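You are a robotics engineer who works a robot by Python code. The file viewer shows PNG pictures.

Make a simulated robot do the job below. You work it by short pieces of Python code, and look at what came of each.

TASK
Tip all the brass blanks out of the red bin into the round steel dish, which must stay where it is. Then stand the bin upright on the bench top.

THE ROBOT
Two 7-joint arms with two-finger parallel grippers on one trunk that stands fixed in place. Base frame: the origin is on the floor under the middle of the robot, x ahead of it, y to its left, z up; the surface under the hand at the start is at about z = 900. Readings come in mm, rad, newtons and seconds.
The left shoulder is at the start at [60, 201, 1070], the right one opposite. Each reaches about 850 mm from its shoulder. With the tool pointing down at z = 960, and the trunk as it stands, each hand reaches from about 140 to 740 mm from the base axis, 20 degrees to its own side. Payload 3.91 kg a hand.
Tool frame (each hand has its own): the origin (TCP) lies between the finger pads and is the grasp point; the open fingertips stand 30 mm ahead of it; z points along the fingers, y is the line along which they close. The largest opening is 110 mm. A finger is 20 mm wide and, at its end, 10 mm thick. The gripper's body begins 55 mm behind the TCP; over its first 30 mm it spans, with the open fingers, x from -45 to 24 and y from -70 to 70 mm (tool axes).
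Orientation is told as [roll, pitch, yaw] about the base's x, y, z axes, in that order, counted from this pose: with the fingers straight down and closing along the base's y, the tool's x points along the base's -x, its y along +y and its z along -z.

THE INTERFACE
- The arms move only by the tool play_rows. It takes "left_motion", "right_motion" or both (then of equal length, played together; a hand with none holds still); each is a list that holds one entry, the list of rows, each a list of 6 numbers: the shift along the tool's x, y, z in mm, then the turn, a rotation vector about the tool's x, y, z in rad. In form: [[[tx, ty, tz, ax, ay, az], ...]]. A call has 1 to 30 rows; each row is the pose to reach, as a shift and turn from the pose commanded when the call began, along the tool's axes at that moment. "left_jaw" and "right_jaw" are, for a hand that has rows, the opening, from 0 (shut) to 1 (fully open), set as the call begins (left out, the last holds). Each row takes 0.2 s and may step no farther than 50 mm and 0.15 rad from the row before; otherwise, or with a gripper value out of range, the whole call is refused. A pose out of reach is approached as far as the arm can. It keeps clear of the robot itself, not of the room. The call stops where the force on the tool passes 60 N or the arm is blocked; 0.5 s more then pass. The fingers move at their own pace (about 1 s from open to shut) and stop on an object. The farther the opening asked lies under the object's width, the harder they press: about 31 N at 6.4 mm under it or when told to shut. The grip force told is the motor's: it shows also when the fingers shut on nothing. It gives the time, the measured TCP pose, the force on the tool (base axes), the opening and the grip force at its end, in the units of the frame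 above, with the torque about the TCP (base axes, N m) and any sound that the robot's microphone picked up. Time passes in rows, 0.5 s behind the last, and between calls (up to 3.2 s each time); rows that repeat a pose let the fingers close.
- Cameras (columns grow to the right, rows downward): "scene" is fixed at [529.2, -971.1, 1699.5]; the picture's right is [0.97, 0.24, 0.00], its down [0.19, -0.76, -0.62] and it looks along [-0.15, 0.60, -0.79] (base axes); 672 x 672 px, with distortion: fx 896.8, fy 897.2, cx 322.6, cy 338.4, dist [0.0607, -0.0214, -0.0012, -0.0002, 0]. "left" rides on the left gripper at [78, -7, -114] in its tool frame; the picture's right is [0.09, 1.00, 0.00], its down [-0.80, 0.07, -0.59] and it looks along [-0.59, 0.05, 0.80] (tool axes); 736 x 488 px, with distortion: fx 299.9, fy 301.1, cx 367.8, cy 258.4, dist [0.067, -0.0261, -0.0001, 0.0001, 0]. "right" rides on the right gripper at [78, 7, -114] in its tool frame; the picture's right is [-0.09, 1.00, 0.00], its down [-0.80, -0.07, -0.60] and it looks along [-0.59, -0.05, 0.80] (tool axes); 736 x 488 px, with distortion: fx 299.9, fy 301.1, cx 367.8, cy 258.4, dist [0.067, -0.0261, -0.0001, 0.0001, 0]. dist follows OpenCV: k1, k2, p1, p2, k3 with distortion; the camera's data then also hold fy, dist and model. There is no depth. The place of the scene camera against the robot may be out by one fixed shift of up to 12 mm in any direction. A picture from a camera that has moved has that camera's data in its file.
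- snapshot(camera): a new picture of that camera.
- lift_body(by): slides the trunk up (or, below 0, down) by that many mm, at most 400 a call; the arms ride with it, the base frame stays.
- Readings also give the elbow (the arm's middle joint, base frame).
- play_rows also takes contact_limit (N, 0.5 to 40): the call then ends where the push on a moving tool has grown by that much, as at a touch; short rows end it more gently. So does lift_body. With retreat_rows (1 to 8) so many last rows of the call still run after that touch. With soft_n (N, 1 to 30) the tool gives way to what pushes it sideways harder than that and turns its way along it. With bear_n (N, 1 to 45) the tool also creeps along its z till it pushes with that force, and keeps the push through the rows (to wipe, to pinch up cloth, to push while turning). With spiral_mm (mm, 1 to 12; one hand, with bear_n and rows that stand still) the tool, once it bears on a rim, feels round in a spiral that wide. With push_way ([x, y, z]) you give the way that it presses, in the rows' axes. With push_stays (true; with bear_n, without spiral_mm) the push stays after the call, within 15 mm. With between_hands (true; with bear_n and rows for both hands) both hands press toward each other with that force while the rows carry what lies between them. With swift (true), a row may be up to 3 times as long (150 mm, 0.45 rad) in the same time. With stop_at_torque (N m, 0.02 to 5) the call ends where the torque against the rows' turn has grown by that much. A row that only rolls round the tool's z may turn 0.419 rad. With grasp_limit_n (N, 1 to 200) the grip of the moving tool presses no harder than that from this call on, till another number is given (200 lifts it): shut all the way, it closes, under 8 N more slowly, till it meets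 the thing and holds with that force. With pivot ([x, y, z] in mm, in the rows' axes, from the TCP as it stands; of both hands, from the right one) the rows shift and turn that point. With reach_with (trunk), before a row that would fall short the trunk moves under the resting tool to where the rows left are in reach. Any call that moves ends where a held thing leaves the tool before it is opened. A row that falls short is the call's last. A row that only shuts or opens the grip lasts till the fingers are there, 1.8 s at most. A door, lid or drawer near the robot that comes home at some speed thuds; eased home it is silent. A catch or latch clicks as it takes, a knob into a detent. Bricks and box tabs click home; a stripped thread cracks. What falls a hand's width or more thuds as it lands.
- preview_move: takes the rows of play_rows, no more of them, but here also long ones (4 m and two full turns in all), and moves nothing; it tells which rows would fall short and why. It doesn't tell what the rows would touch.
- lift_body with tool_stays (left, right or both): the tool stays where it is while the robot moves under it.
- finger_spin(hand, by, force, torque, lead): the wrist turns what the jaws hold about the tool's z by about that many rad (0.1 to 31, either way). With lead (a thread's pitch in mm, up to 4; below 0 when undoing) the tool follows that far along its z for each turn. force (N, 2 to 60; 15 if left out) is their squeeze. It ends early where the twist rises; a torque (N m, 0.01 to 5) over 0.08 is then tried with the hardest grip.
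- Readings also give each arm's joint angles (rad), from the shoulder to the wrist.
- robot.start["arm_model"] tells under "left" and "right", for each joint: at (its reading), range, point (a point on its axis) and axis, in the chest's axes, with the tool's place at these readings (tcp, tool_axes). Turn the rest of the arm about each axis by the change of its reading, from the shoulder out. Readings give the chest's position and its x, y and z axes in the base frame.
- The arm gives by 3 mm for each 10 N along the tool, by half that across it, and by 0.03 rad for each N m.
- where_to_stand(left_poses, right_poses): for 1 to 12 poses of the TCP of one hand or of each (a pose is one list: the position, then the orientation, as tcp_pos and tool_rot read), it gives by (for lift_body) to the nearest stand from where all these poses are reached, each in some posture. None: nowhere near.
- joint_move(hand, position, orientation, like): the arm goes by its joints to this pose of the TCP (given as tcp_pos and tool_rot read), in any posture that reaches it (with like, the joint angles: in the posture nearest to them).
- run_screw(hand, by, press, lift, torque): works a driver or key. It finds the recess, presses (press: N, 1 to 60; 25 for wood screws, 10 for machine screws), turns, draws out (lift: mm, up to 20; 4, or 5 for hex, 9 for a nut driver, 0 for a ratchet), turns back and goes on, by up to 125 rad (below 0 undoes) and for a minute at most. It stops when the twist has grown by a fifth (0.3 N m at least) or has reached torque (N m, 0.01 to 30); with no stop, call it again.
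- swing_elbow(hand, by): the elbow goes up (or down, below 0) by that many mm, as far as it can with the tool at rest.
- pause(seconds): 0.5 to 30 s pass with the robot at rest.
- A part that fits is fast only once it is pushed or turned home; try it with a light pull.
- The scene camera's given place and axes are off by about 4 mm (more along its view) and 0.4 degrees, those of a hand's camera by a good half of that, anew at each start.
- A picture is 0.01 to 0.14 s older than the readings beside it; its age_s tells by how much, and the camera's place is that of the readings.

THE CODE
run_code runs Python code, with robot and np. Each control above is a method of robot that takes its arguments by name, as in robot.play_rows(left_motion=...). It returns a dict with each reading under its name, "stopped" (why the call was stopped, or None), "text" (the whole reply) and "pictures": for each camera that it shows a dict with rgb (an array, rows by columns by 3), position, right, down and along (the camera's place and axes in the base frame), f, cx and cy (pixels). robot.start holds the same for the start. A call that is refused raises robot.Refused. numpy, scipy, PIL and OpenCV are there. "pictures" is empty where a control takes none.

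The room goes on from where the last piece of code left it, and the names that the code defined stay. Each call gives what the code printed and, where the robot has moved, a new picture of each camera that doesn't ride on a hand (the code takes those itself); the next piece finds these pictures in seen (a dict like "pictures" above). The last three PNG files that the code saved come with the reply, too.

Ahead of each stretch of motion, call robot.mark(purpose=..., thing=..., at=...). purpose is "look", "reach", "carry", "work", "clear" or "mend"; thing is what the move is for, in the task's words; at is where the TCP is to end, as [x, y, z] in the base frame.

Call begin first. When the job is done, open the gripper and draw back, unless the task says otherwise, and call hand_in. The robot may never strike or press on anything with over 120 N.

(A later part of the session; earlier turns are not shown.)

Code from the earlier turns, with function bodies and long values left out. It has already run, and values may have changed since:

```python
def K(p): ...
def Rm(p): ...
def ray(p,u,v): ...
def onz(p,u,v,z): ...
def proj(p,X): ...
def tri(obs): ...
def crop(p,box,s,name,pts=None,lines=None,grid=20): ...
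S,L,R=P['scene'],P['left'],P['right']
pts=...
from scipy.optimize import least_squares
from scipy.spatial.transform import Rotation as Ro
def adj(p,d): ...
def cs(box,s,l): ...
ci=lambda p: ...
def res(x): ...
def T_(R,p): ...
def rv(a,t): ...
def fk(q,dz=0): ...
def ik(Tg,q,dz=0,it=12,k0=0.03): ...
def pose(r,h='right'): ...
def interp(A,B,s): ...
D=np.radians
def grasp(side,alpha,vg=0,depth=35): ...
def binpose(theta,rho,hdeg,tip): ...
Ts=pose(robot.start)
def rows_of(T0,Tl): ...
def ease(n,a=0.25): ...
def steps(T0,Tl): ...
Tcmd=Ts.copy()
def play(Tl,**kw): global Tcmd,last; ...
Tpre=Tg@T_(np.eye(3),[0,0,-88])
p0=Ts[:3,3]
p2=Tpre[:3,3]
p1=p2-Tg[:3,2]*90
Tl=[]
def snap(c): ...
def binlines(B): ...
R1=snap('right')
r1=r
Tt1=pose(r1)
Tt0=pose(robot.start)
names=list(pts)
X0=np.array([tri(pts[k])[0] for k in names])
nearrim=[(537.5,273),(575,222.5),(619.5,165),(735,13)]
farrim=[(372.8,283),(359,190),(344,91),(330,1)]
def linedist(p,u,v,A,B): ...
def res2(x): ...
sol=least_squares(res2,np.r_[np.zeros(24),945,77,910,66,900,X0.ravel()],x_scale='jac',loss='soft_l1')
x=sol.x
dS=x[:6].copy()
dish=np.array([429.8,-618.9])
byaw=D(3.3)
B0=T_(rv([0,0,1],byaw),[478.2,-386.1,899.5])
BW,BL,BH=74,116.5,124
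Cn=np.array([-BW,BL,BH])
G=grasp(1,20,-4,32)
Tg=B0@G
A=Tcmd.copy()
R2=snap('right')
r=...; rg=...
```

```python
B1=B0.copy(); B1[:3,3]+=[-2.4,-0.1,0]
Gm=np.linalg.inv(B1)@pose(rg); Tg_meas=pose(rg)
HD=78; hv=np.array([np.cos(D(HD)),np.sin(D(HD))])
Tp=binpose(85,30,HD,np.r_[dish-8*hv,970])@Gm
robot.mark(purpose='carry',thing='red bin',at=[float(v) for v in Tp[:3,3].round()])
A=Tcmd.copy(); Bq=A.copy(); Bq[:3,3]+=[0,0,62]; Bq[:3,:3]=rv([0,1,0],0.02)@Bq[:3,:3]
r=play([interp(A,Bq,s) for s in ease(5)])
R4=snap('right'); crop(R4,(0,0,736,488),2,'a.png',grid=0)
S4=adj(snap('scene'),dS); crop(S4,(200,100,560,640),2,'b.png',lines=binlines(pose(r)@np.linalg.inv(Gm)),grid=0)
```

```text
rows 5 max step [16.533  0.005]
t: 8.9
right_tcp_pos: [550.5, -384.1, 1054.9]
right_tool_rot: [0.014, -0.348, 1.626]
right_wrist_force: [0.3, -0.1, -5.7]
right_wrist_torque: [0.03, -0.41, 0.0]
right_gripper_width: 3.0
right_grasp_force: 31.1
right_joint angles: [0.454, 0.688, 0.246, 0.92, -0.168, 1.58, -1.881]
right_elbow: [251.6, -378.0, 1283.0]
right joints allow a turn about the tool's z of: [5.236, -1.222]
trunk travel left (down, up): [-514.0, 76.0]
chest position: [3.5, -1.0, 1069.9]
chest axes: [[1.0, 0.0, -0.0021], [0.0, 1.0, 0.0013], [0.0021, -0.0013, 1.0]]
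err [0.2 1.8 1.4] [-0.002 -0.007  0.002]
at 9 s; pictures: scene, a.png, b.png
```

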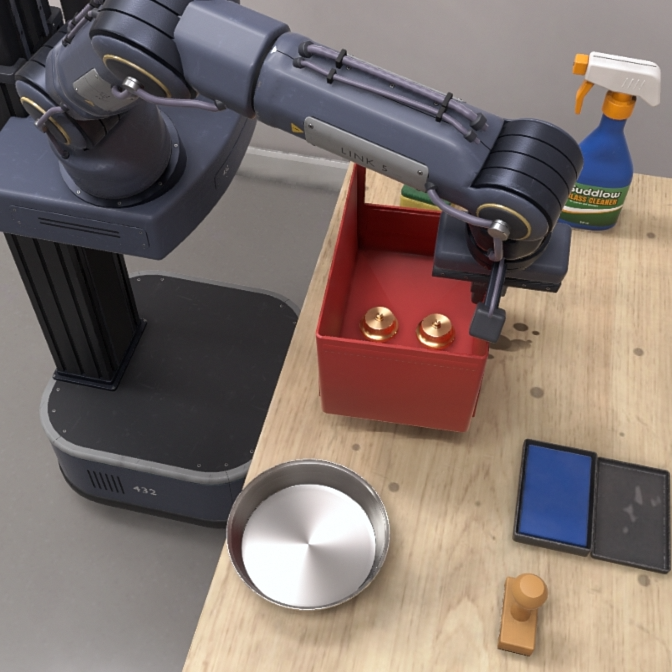

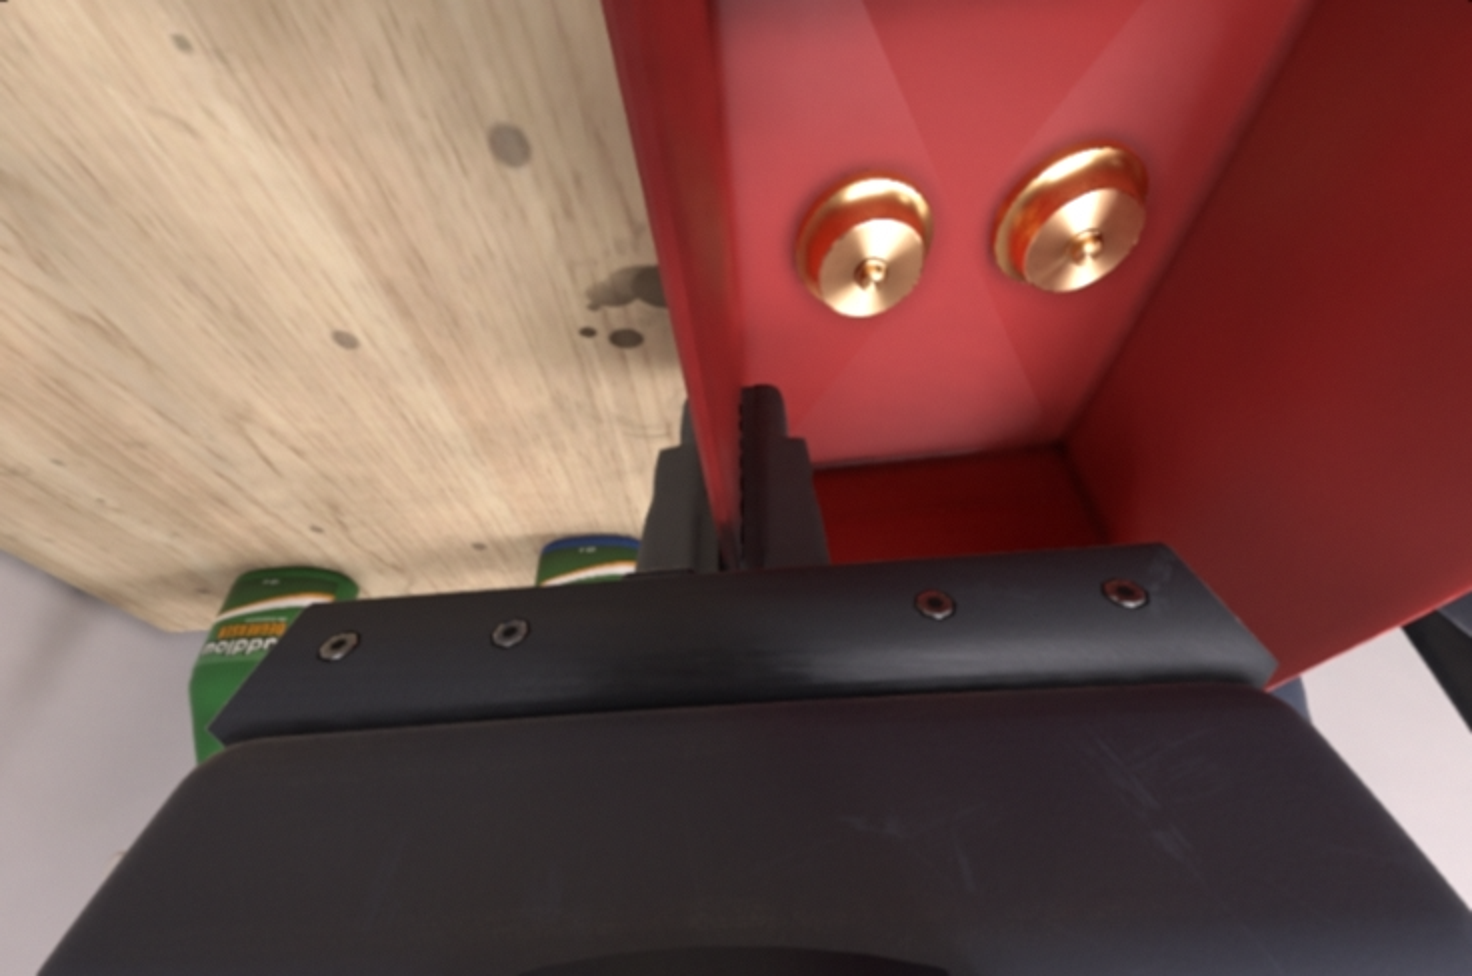

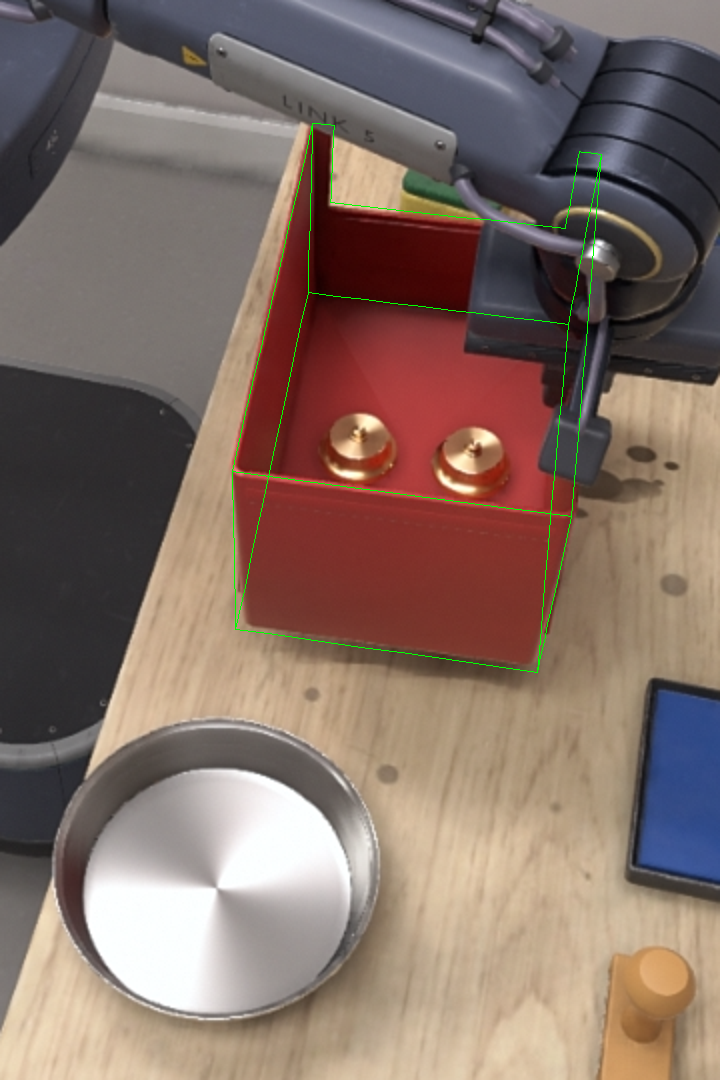

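```python
corners=np.array([[a*BW,b*BL,c*BH] for a in(-1,1) for b in(-1,1) for c in(0,1)])
ang=np.linspace(0,2*np.pi,240,endpoint=False); ring=lambda r_,z:np.c_[dish[0]+r_*np.cos(ang),dish[1]+r_*np.sin(ang),np.full(len(ang),z)]
ZR,ZF=941,913
rimP=ring(75.5,ZR)
def clear(B):
    q=(rimP-B[:3,3])@B[:3,:3]-[0,0,BH/2]; d=abs(q)-[BW,BL,BH/2]
    sd=np.linalg.norm(np.maximum(d,0),axis=1)+np.minimum(d.max(1),0)
    c=corners@B[:3,:3].T+B[:3,3]
    return round(sd.min(),1),c[c[:,2].argmin()].round()
Bs=Tcmd@np.linalg.inv(Gm); Be=binpose(82,30,HD,np.r_[dish-8*hv,975]); Te=Be@Gm
h0=150+3.3; Tl=[]; q=np.array(last['right_joint angles'])
Roff=Ro.from_matrix(Bs[:3,:3]@binpose(0,30,h0,[0,0,0])[:3,:3].T).as_rotvec(); z0=clear(Bs)[1][2]
for i,s in enumerate(ease(30,0.15)):
    Rb=Ro.from_rotvec(Roff*(1-s)).as_matrix()@binpose(82*s,30,h0+(HD-h0)*(1-(1-s)**1.5),[0,0,0])[:3,:3]
    T=T_(Rb@Gm[:3,:3],Tcmd[:3,3]*(1-s)+Te[:3,3]*s); B=T@np.linalg.inv(Gm)
    zl=(corners@B[:3,:3].T+B[:3,3])[:,2].min(); ze=(corners@Be[:3,:3].T+Be[:3,3])[:,2].min()
    T[2,3]+=z0*(1-s)+ze*s+6*np.sin(np.pi*s)-zl; Tl.append(T); q,e=ik(T,q)
    if i%3==2: print(round(82*s),T[:3,3].round(),clear(T@np.linalg.inv(Gm)),q.round(2))
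print(steps(Tcmd,Tl)); print(robot.preview_move(right_motion=[rows_of(Tcmd,Tl)])['text'])
Tcarry=Tl
for th in (90,95,100,105,110,115,120,125,130):
    print(th,[(o,z,clear(binpose(th,30,HD,np.r_[dish+o*hv,z]))[0]) for o in(-15,-5) for z in(945,935,925)])
```

```text
3 [ 544. -397. 1064.] (np.float64(41.5), array([ 403., -280.,  962.])) [ 0.48  0.64  0.24  0.96 -0.16  1.51 -1.85]
12 [ 526. -429. 1092.] (np.float64(54.8), array([ 425., -297.,  963.])) [ 0.53  0.47  0.22  1.13 -0.16  1.31 -1.74]
22 [ 507. -463. 1119.] (np.float64(75.5), array([ 449., -333.,  965.])) [ 0.54  0.32  0.17  1.27 -0.22  1.13 -1.59]
31 [ 488. -497. 1141.] (np.float64(84.3), array([ 468., -384.,  965.])) [ 0.51  0.21  0.11  1.37 -0.37  0.98 -1.4 ]
41 [ 469. -531. 1157.] (np.float64(70.8), array([ 476., -446.,  965.])) [ 0.46  0.14  0.04  1.45 -0.6   0.88 -1.15]
51 [ 450. -566. 1167.] (np.float64(39.0), array([ 474., -516.,  965.])) [ 0.42  0.12 -0.02  1.51 -0.89  0.83 -0.87]
60 [ 431. -600. 1171.] (np.float64(36.8), array([ 460., -588.,  963.])) [ 0.39  0.13 -0.07  1.55 -1.19  0.83 -0.6 ]
70 [ 412. -634. 1168.] (np.float64(38.9), array([ 437., -660.,  961.])) [ 0.39  0.17 -0.13  1.59 -1.47  0.85 -0.35]
79 [ 395. -666. 1160.] (np.float64(23.4), array([ 412., -724.,  959.])) [ 0.41  0.22 -0.2   1.62 -1.72  0.87 -0.14]
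82 [ 388. -677. 1155.] (np.float64(24.3), array([ 403., -747.,  958.])) [ 0.42  0.24 -0.23  1.63 -1.81  0.87 -0.06]
(np.float64(16.41010875472144), 0.09158893760279688)
every row is in reach
90 [(-15, 945, np.float64(4.0)), (-15, 935, np.float64(-4.2)), (-15, 925, np.float64(-11.4)), (-5, 945, np.float64(4.0)), (-5, 935, np.float64(-4.2)), (-5, 925, np.float64(-11.4))]
95 [(-15, 945, np.float64(9.3)), (-15, 935, np.float64(-0.4)), (-15, 925, np.float64(-7.3)), (-5, 945, np.float64(10.1)), (-5, 935, np.float64(0.2)), (-5, 925, np.float64(-6.6))]
100 [(-15, 945, np.float64(14.4)), (-15, 935, np.float64(4.6)), (-15, 925, np.float64(-3.6)), (-5, 945, np.float64(16.2)), (-5, 935, np.float64(6.3)), (-5, 925, np.float64(-2.1))]
105 [(-15, 945, np.float64(19.5)), (-15, 935, np.float64(9.9)), (-15, 925, np.float64(0.2)), (-5, 945, np.float64(22.1)), (-5, 935, np.float64(12.5)), (-5, 925, np.float64(2.8))]
110 [(-15, 945, np.float64(24.5)), (-15, 935, np.float64(15.1)), (-15, 925, np.float64(5.7)), (-5, 945, np.float64(27.9)), (-5, 935, np.float64(18.5)), (-5, 925, np.float64(9.1))]
115 [(-15, 945, np.float64(29.2)), (-15, 935, np.float64(20.1)), (-15, 925, np.float64(11.1)), (-5, 945, np.float64(33.4)), (-5, 935, np.float64(24.4)), (-5, 925, np.float64(15.3))]
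120 [(-15, 945, np.float64(33.7)), (-15, 935, np.float64(25.1)), (-15, 925, np.float64(16.4)), (-5, 945, np.float64(36.8)), (-5, 935, np.float64(27.8)), (-5, 925, np.float64(18.8))]
125 [(-15, 945, np.float64(35.8)), (-15, 935, np.float64(26.7)), (-15, 925, np.float64(17.6)), (-5, 945, np.float64(35.1)), (-5, 935, np.float64(26.0)), (-5, 925, np.float64(16.9))]
130 [(-15, 945, np.float64(34.0)), (-15, 935, np.float64(24.8)), (-15, 925, np.float64(15.6)), (-5, 945, np.float64(33.2)), (-5, 935, np.float64(24.0)), (-5, 925, np.float64(14.7))]
at 9 s; pictures: scene
```

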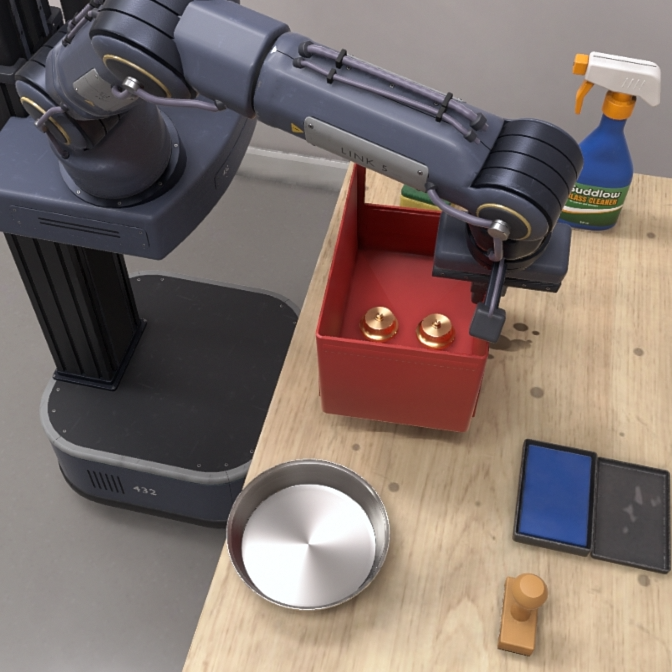

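```python
robot.mark(purpose='carry',thing='red bin',at=[float(v) for v in Tcarry[-1][:3,3].round()])
Tlift=Tcmd.copy()
r=play(Tcarry)
def look(r):
    global Rn,Sn
    B=pose(r)@np.linalg.inv(Gm); print('tip',(B@np.r_[Cn,1])[:3].round(1),'tilt',np.degrees(np.arccos(B[2,2])).round(1),clear(B))
    Rn=snap('right'); crop(Rn,(0,0,736,488),2,'a.png',grid=0)
    Sn=adj(snap('scene'),dS); crop(Sn,(100,300,500,672),3,'b.png',lines=binlines(B)+[ring(75,ZR),ring(63,ZF)],grid=0)
look(r)
```

```text
rows 30 max step [16.41   0.092]
t: 15.5
right_tcp_pos: [386.1, -674.7, 1156.6]
right_tool_rot: [-1.219, 0.415, 0.251]
right_wrist_force: [-1.0, -0.1, -6.2]
right_wrist_torque: [0.21, -0.21, 0.02]
right_gripper_width: 3.0
right_grasp_force: 31.1
right_joint angles: [0.415, 0.218, -0.223, 1.656, -1.819, 0.876, -0.056]
right_elbow: [127.2, -344.1, 1373.4]
right joints allow a turn about the tool's z of: [2.967, -2.967]
trunk travel left (down, up): [-514.0, 76.0]
chest position: [1.6, -1.3, 1068.2]
chest axes: [[1.0, 0.0, -0.0016], [0.0, 1.0, 0.0016], [0.0016, -0.0016, 1.0]]
err [-2.1  2.3  1.1] [ 0.001 -0.007  0.004]
tip [ 427.  -624.   976.4] tilt 81.8 (np.float64(25.2), array([ 402., -744.,  959.]))
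at 15 s; pictures: scene, a.png, b.png
```

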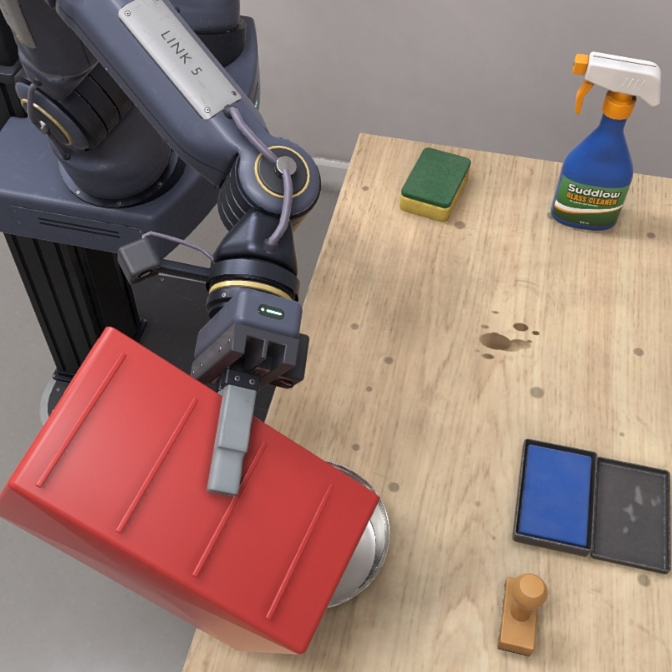

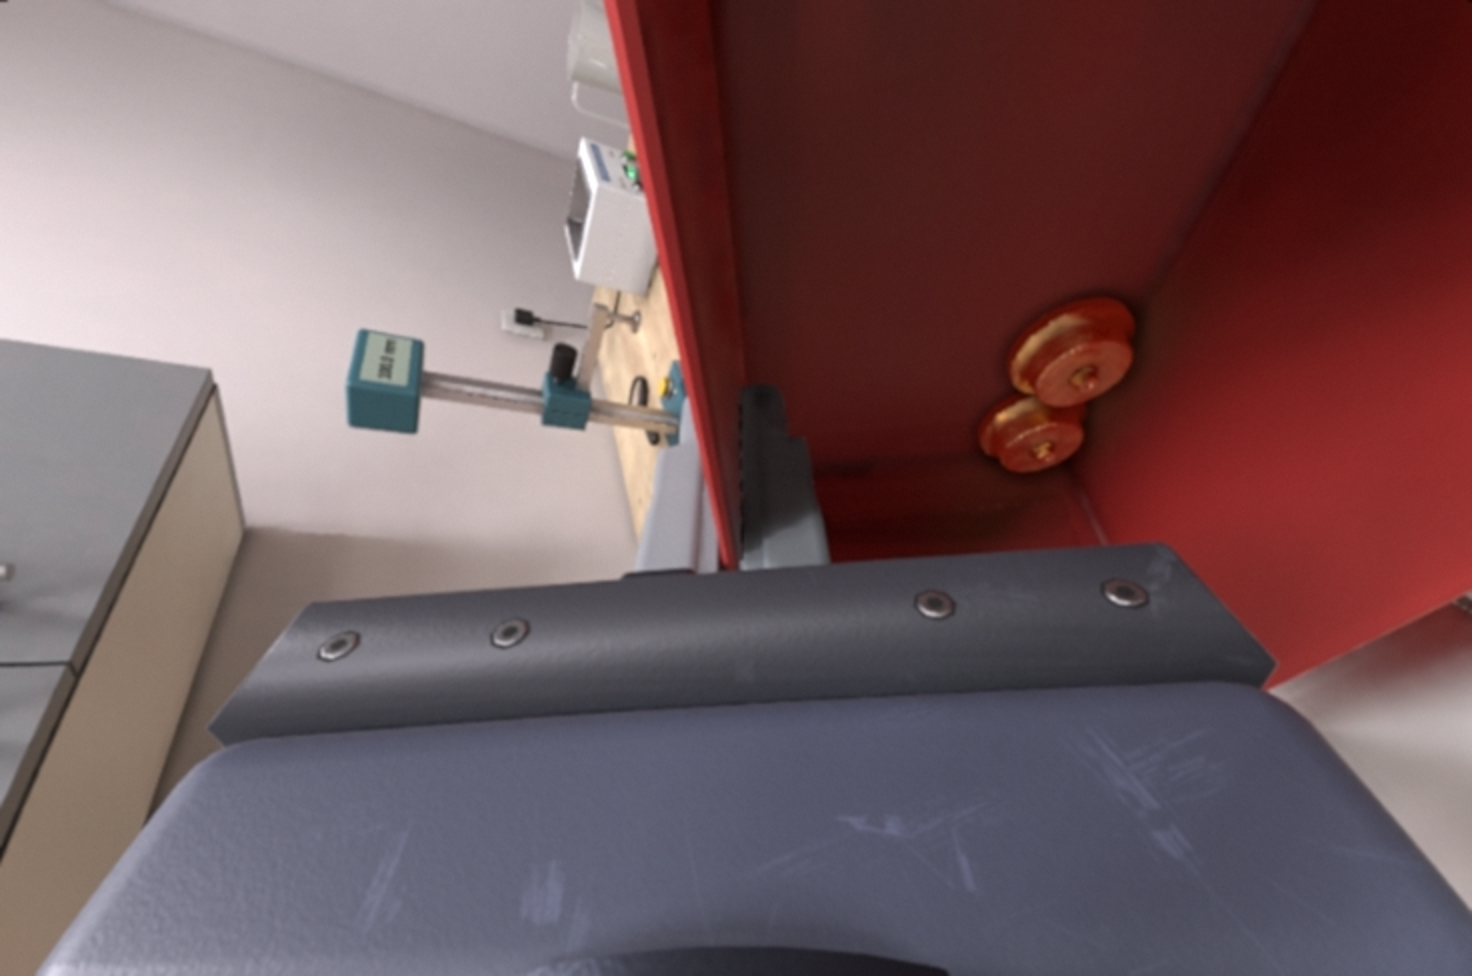

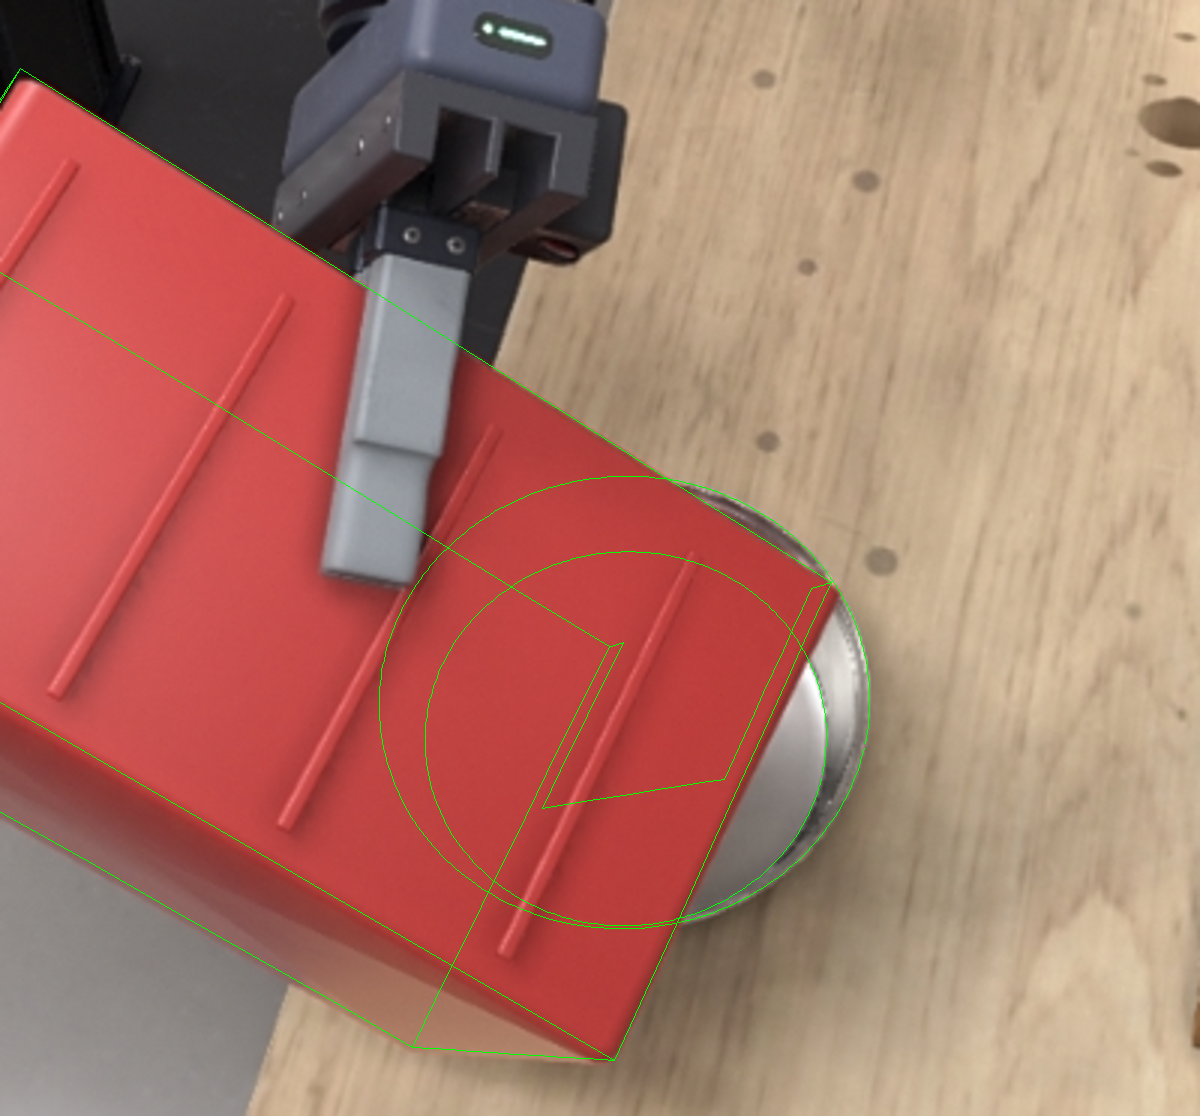

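```python
from scipy.interpolate import PchipInterpolator as PI
ev=np.array([hv[1],-hv[0]])
zt=PI([82,90,100,108,115,125,140],[975,956,941,932,928,928,934]); rh=PI([82,100,140],[30,23,23]); lat=PI([82,100,140],[0,12,12])
def pourB(th): return binpose(th,float(rh(th)),HD,np.r_[dish-8*hv+float(lat(th))*ev,float(zt(th))])
ths=np.r_[83,85,87,89.2,91.4,93.6,95.6,97.4,98.8,100,np.linspace(100.75,115,20)]
cl=[clear(pourB(t))[0] for t in ths]; print(np.array(cl))
Tl=[pourB(t)@Gm for t in ths]
pv=robot.preview_move(right_motion=[rows_of(Tcmd,Tl)])['text']; print(pv)
if min(cl)>7 and 'every row is in reach' in pv:
    robot.mark(purpose='work',thing='tip the brass blanks into the round steel dish',at=[float(v) for v in Tl[-1][:3,3].round()])
    r=play(Tl,contact_limit=10); look(r)
```

```text
[22.8 20.1 17.7 15.6 14.1 13.1 12.4 12.  11.7 11.6 11.5 11.4 11.3 11.3
 11.2 11.2 11.3 11.4 11.6 11.8 12.1 12.4 12.7 13.1 13.4 13.8 14.3 14.9
 15.5 16.3]
every row is in reach
rows 30 max step [8.321 0.043]
t: 22.6
right_tcp_pos: [399.5, -572.3, 1106.9]
right_tool_rot: [-1.872, 0.486, -0.028]
right_wrist_force: [0.8, 0.3, -3.2]
right_wrist_torque: [0.21, -0.15, 0.0]
right_gripper_width: 3.0
right_grasp_force: 30.8
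right_joint angles: [0.298, 0.531, -0.234, 1.976, -2.334, 1.674, 0.576]
right_elbow: [221.1, -348.9, 1327.0]
right joints allow a turn about the tool's z of: [2.618, -4.014]
trunk travel left (down, up): [-514.0, 76.0]
chest position: [1.8, -0.9, 1068.2]
chest axes: [[1.0, 0.0, -0.0018], [0.0, 1.0, 0.0012], [0.0018, -0.0012, 1.0]]
err [-0.3 -0.7  0.6] [-0.    -0.002  0.002]
tip [ 440.  -629.9  928.7] tilt 115.0 (np.float64(16.7), array([ 440., -630.,  929.]))
at 23 s; pictures: scene, a.png, b.png
```

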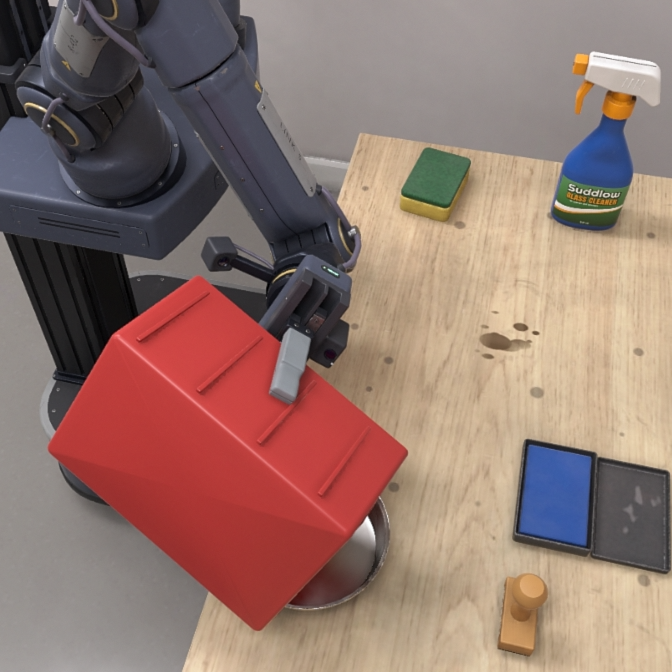

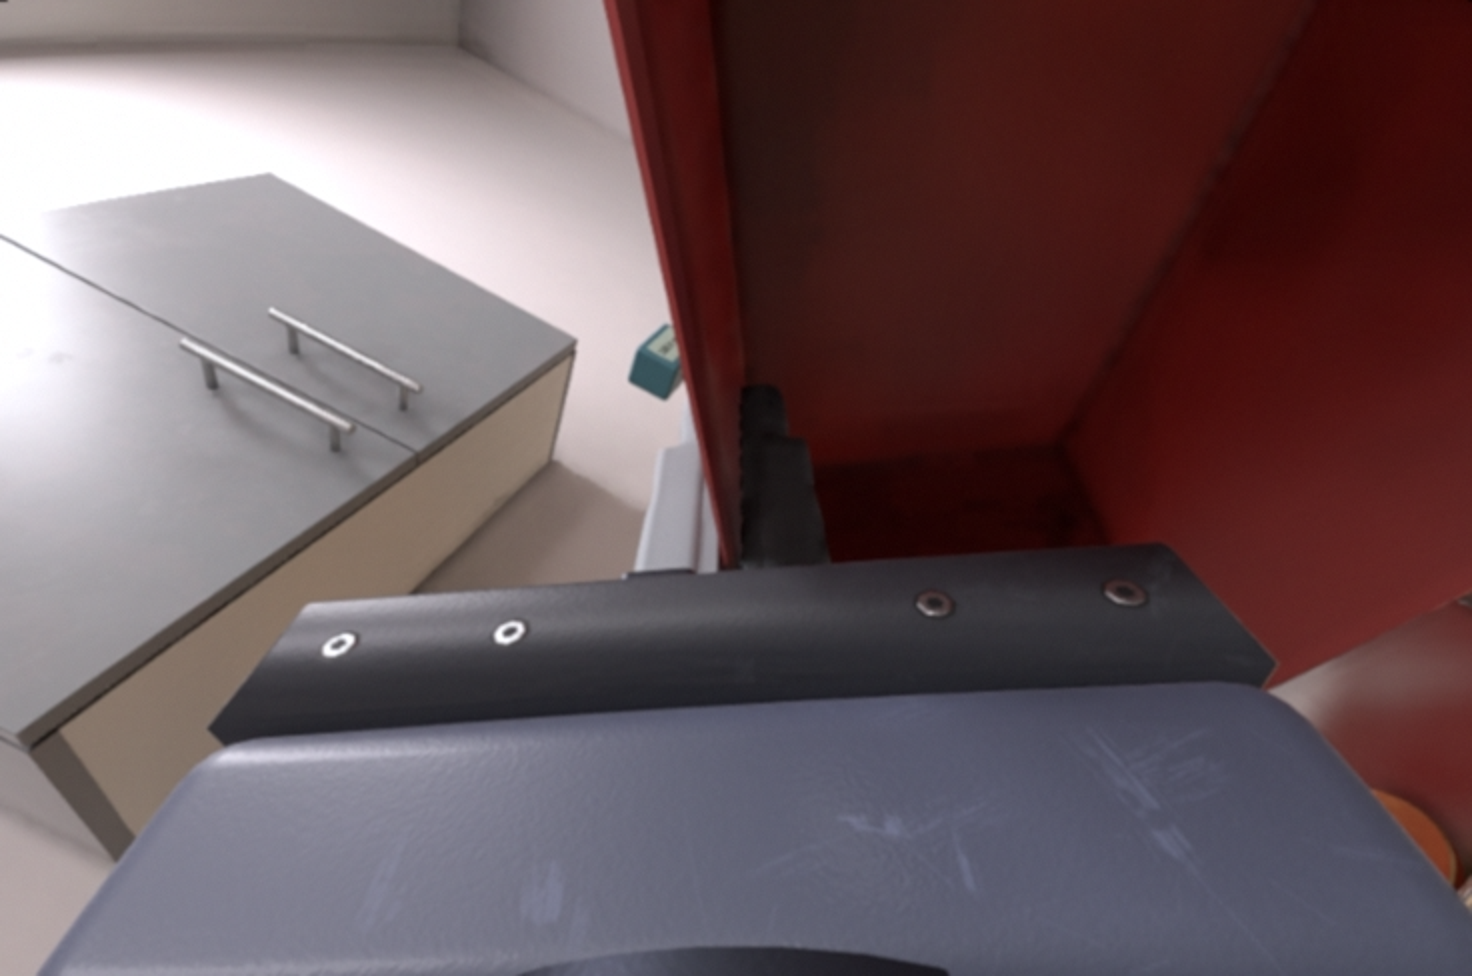

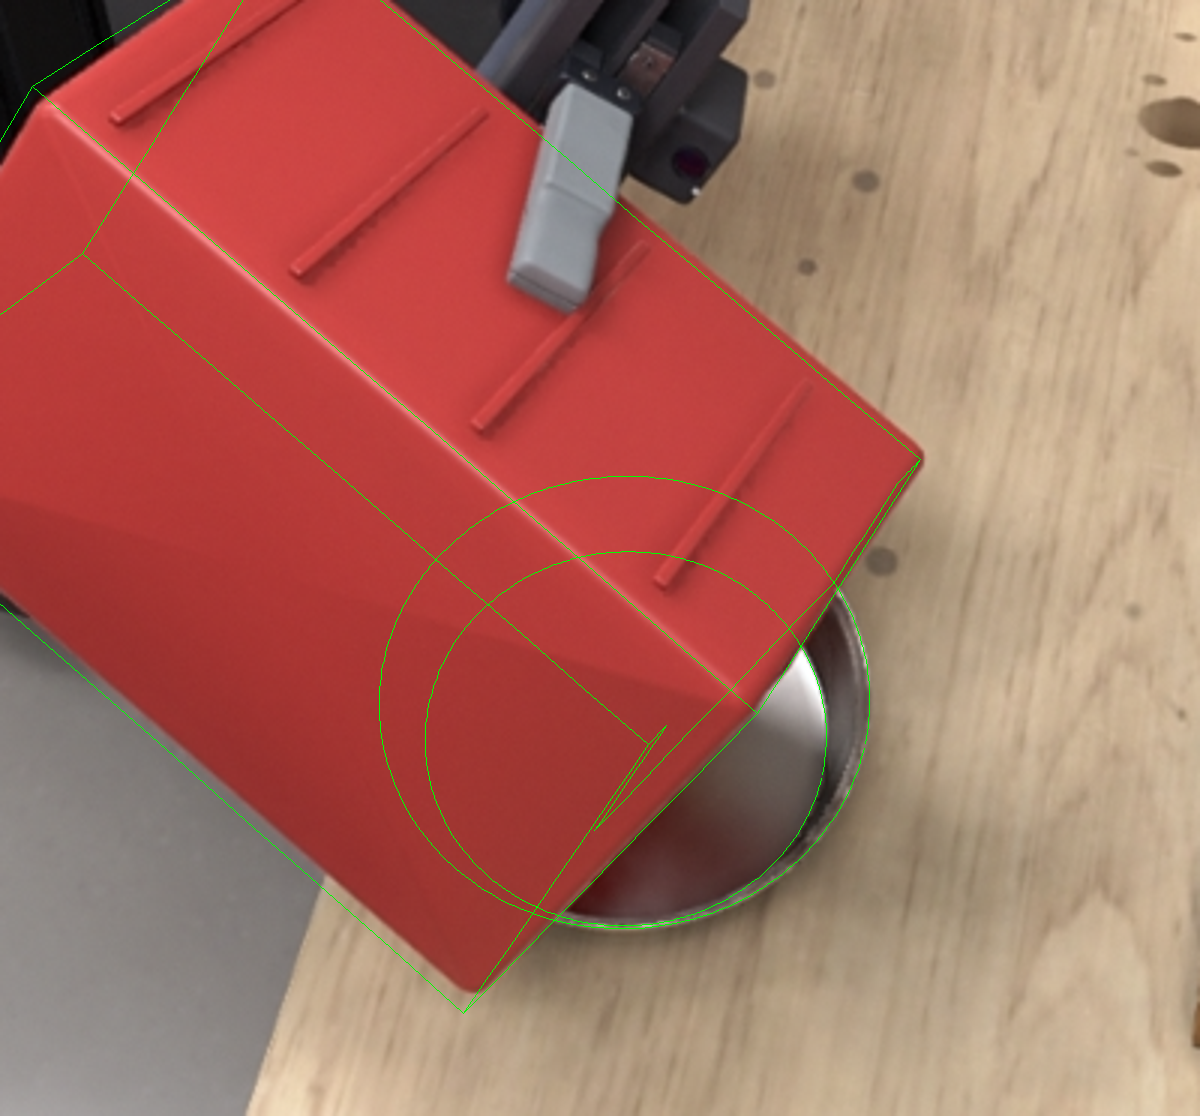

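```python
B=pose(r)@np.linalg.inv(Gm); c=(B@[0,-5,47,1])[:3]-pose(r)[:3,3]; print('empty-bin torque',np.cross(c/1000,[0,0,-3.2]).round(2))
print('blank seen at',onz(Rn,700,420,925).round())
robot.mark(purpose='carry',thing='red bin',at=[float(v) for v in Tg[:3,3].round()])
A=Tcmd.copy(); Bq=A.copy(); Bq[:3,3]+=np.r_[-6*hv,36]
r=play([interp(A,Bq,s) for s in ease(5,0.4)]); look(r)
```

```text
empty-bin torque [ 0.2  -0.14  0.  ]
blank seen at [ 404. -580.  925.]
rows 5 max step [12.166  0.   ]
t: 23.8
right_tcp_pos: [398.9, -576.1, 1143.5]
right_tool_rot: [-1.869, 0.484, -0.024]
right_wrist_force: [0.0, 0.9, -3.3]
right_wrist_torque: [0.27, -0.14, -0.03]
right_gripper_width: 3.0
right_grasp_force: 31.4
right_joint angles: [0.274, 0.433, -0.241, 1.963, -2.344, 1.607, 0.483]
right_elbow: [192.6, -339.2, 1343.5]
right joints allow a turn about the tool's z of: [2.618, -3.665]
trunk travel left (down, up): [-514.0, 76.0]
chest position: [1.7, -0.9, 1068.2]
chest axes: [[1.0, 0.0, -0.0016], [0.0, 1.0, 0.0012], [0.0016, -0.0012, 1.0]]
err [0.3 1.4 1.2] [ 0.002 -0.004  0.005]
tip [ 439.9 -633.1  965.3] tilt 114.8 (np.float64(48.1), array([ 440., -633.,  965.]))
at 24 s; pictures: scene, a.png, b.png
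```

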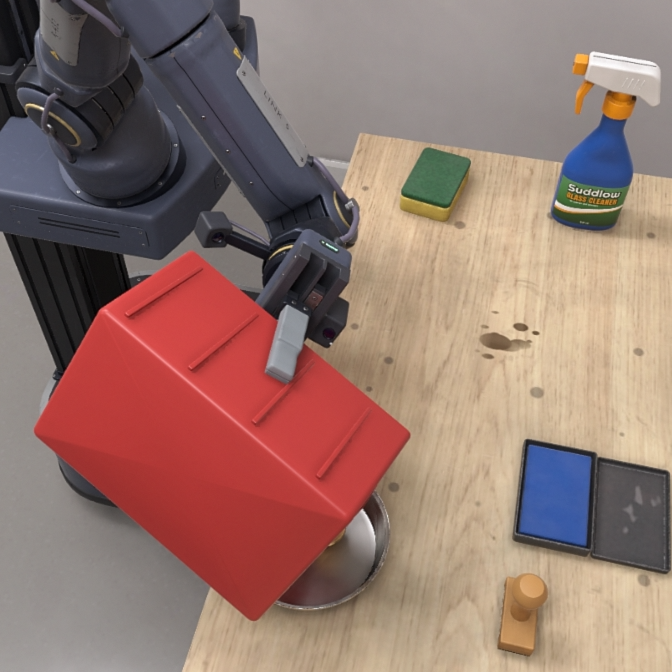

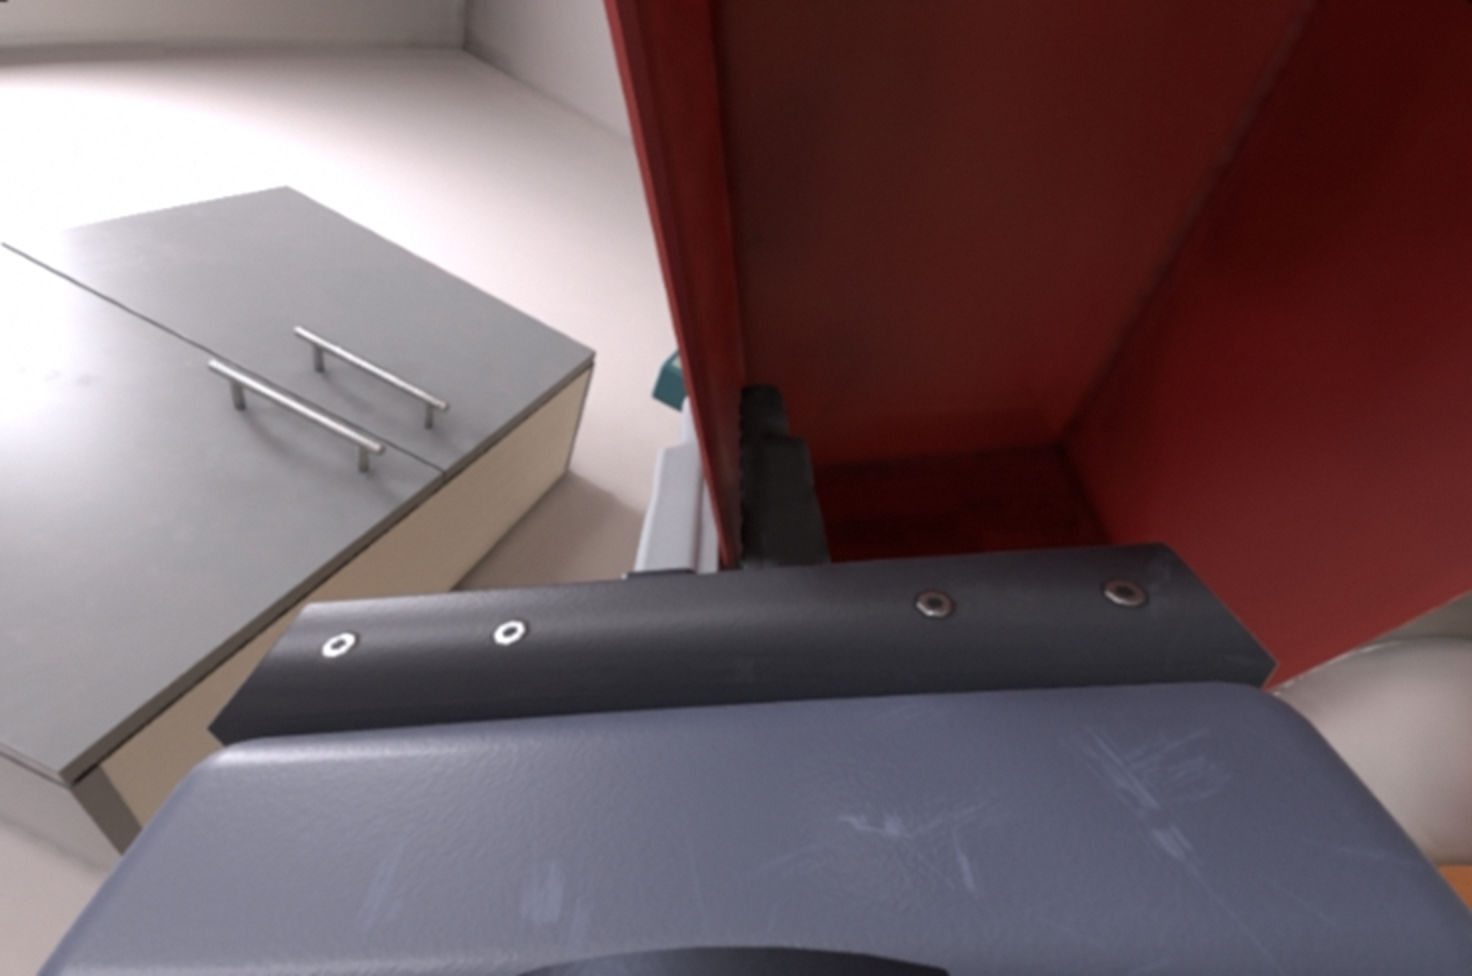

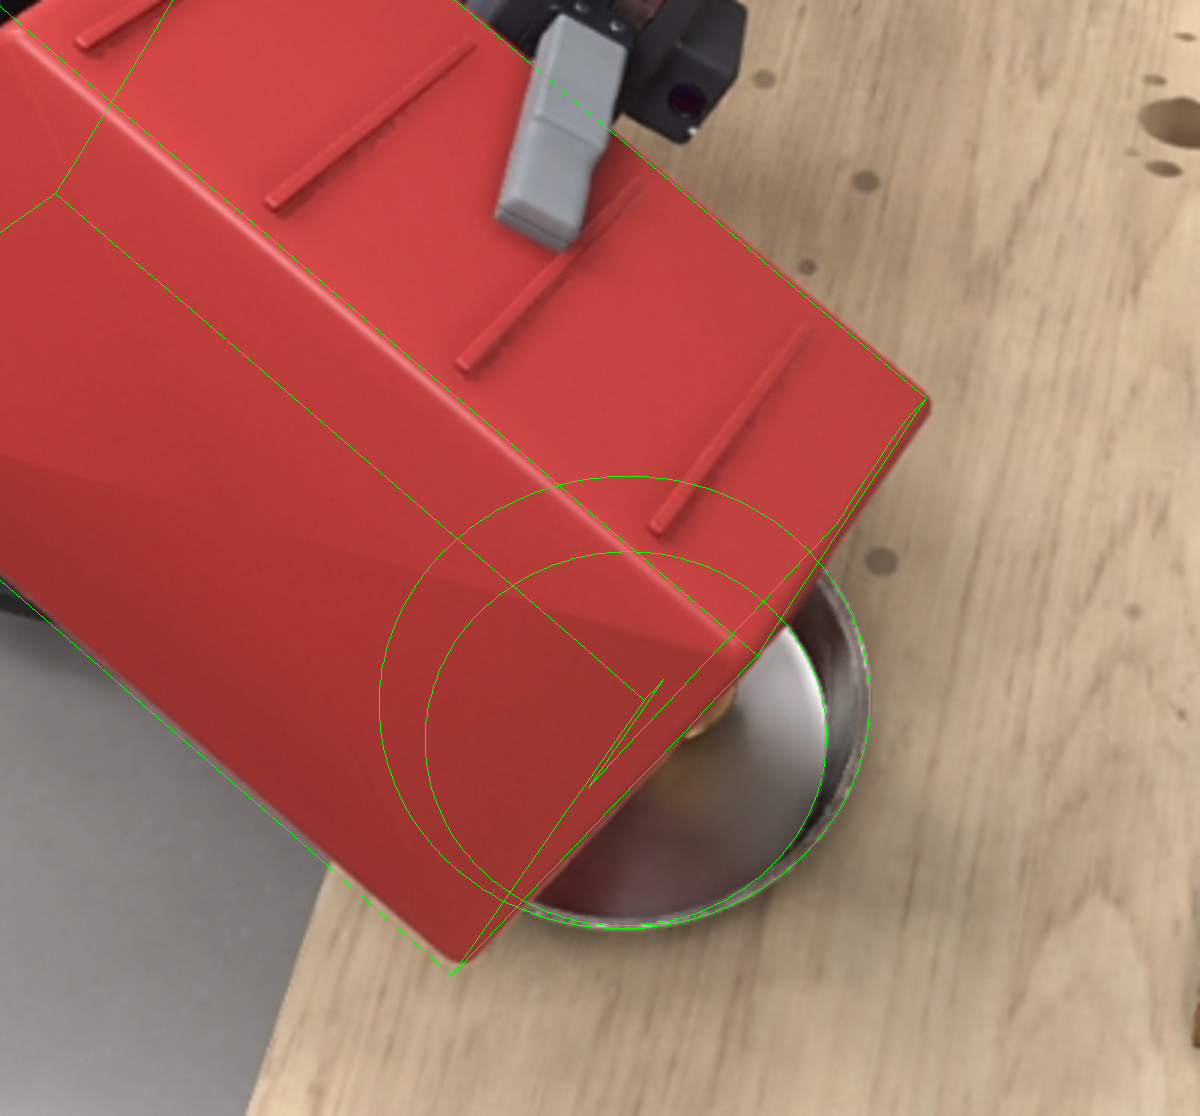

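```python
Tdown=B0@Gm; A=Tcmd.copy(); q=np.array(last['right_joint angles'])
zf=PI([0,0.2,0.42,0.65,0.85,1],[A[2,3],1172,1180,1152,1090,Tdown[2,3]+12]); Tl=[]; cl=[]
for i,s in enumerate(ease(26,0.18)):
    rho_=23+7*s; Rb=binpose(115*(1-s),rho_,HD+(153.3-HD)*s**1.7,[0,0,0])[:3,:3]
    p=A[:3,3]*(1-s**1.6)+Tdown[:3,3]*s**1.6; p[2]=zf(s)
    T=T_(Rb@Gm[:3,:3],p); Tl.append(T); q,e=ik(T,q); c=clear(T@np.linalg.inv(Gm)); cl.append((c[0],c[1][2]))
    if i%2: print(round(115*(1-s)),p.round(),c,q.round(2))
cl=np.array(cl); st=steps(Tcmd,Tl); pv=robot.preview_move(right_motion=[rows_of(Tcmd,Tl)])['text']; print(cl.min(0),st,pv)
if cl[:,0].min()>18 and cl[:,1].min()>909 and st[1]<0.148 and 'every row is in reach' in pv:
    robot.mark(purpose='carry',thing='red bin',at=[float(v) for v in Tdown[:3,3].round()])
    r=play(Tl); look(r)
```

```text
113 [ 399. -577. 1146.] (np.float64(49.4), array([ 440., -628.,  966.])) [ 0.23  0.42 -0.28  1.95 -2.31  1.55  0.47]
106 [ 401. -574. 1157.] (np.float64(56.6), array([ 446., -602.,  973.])) [ 0.18  0.34 -0.27  1.95 -2.22  1.44  0.39]
95 [ 408. -566. 1170.] (np.float64(44.7), array([ 457., -558.,  985.])) [ 0.14  0.22 -0.24  1.92 -2.08  1.27  0.26]
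84 [ 417. -554. 1176.] (np.float64(50.7), array([ 457., -631.,  984.])) [ 0.12  0.13 -0.2   1.89 -1.9   1.1   0.1 ]
74 [ 428. -540. 1179.] (np.float64(38.8), array([ 472., -576.,  977.])) [ 0.11  0.06 -0.18  1.83 -1.66  0.95 -0.12]
63 [ 442. -523. 1179.] (np.float64(48.5), array([ 482., -515.,  973.])) [ 0.12  0.03 -0.17  1.75 -1.35  0.83 -0.42]
52 [ 457. -504. 1169.] (np.float64(73.6), array([ 484., -454.,  967.])) [ 0.14  0.03 -0.17  1.67 -0.97  0.77 -0.78]
41 [ 474. -482. 1154.] (np.float64(89.0), array([ 476., -396.,  962.])) [ 0.19  0.09 -0.17  1.58 -0.57  0.8  -1.18]
31 [ 492. -459. 1132.] (np.float64(85.0), array([ 460., -345.,  958.])) [ 0.26  0.18 -0.14  1.46 -0.26  0.92 -1.51]
20 [ 512. -434. 1099.] (np.float64(59.3), array([ 438., -306.,  949.])) [ 0.33  0.33 -0.09  1.32 -0.08  1.1  -1.73]
9 [ 532. -408. 1055.] (np.float64(31.1), array([ 415., -282.,  934.])) [ 0.37  0.52 -0.03  1.16 -0.01  1.28 -1.88]
2 [ 547. -390. 1017.] (np.float64(36.1), array([ 401., -275.,  918.])) [ 0.38  0.68  0.01  1.03 -0.02  1.41 -1.95]
0 [ 552. -384. 1004.] (np.float64(37.6), array([ 411., -507.,  912.])) [ 0.38  0.74  0.02  0.98 -0.03  1.46 -1.97]
[ 31.1 912. ] (np.float64(28.857887075649238), 0.13670412562673695) every row is in reach
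rows 26 max step [28.858  0.137]
t: 29.5
right_tcp_pos: [550.9, -382.6, 1005.0]
right_tool_rot: [0.02, -0.353, 1.617]
right_wrist_force: [-1.1, -0.2, -3.6]
right_wrist_torque: [0.02, -0.24, -0.04]
right_gripper_width: 3.0
right_grasp_force: 31.0
right_joint angles: [0.401, 0.721, 0.07, 1.002, -0.058, 1.452, -1.957]
right_elbow: [265.6, -369.2, 1278.5]
right joints allow a turn about the tool's z of: [5.411, -1.222]
trunk travel left (down, up): [-514.0, 76.0]
chest position: [2.8, -0.3, 1069.2]
chest axes: [[1.0, 0.0, -0.0022], [0.0, 1.0, 0.0012], [0.0022, -0.0012, 1.0]]
err [-0.7  0.9  1.3] [ 0.005 -0.001 -0.001]
tip [ 397.  -273.1 1037.2] tilt 0.3 (np.float64(39.1), array([ 410., -505.,  912.]))
at 29 s; pictures: scene, a.png, b.png
```

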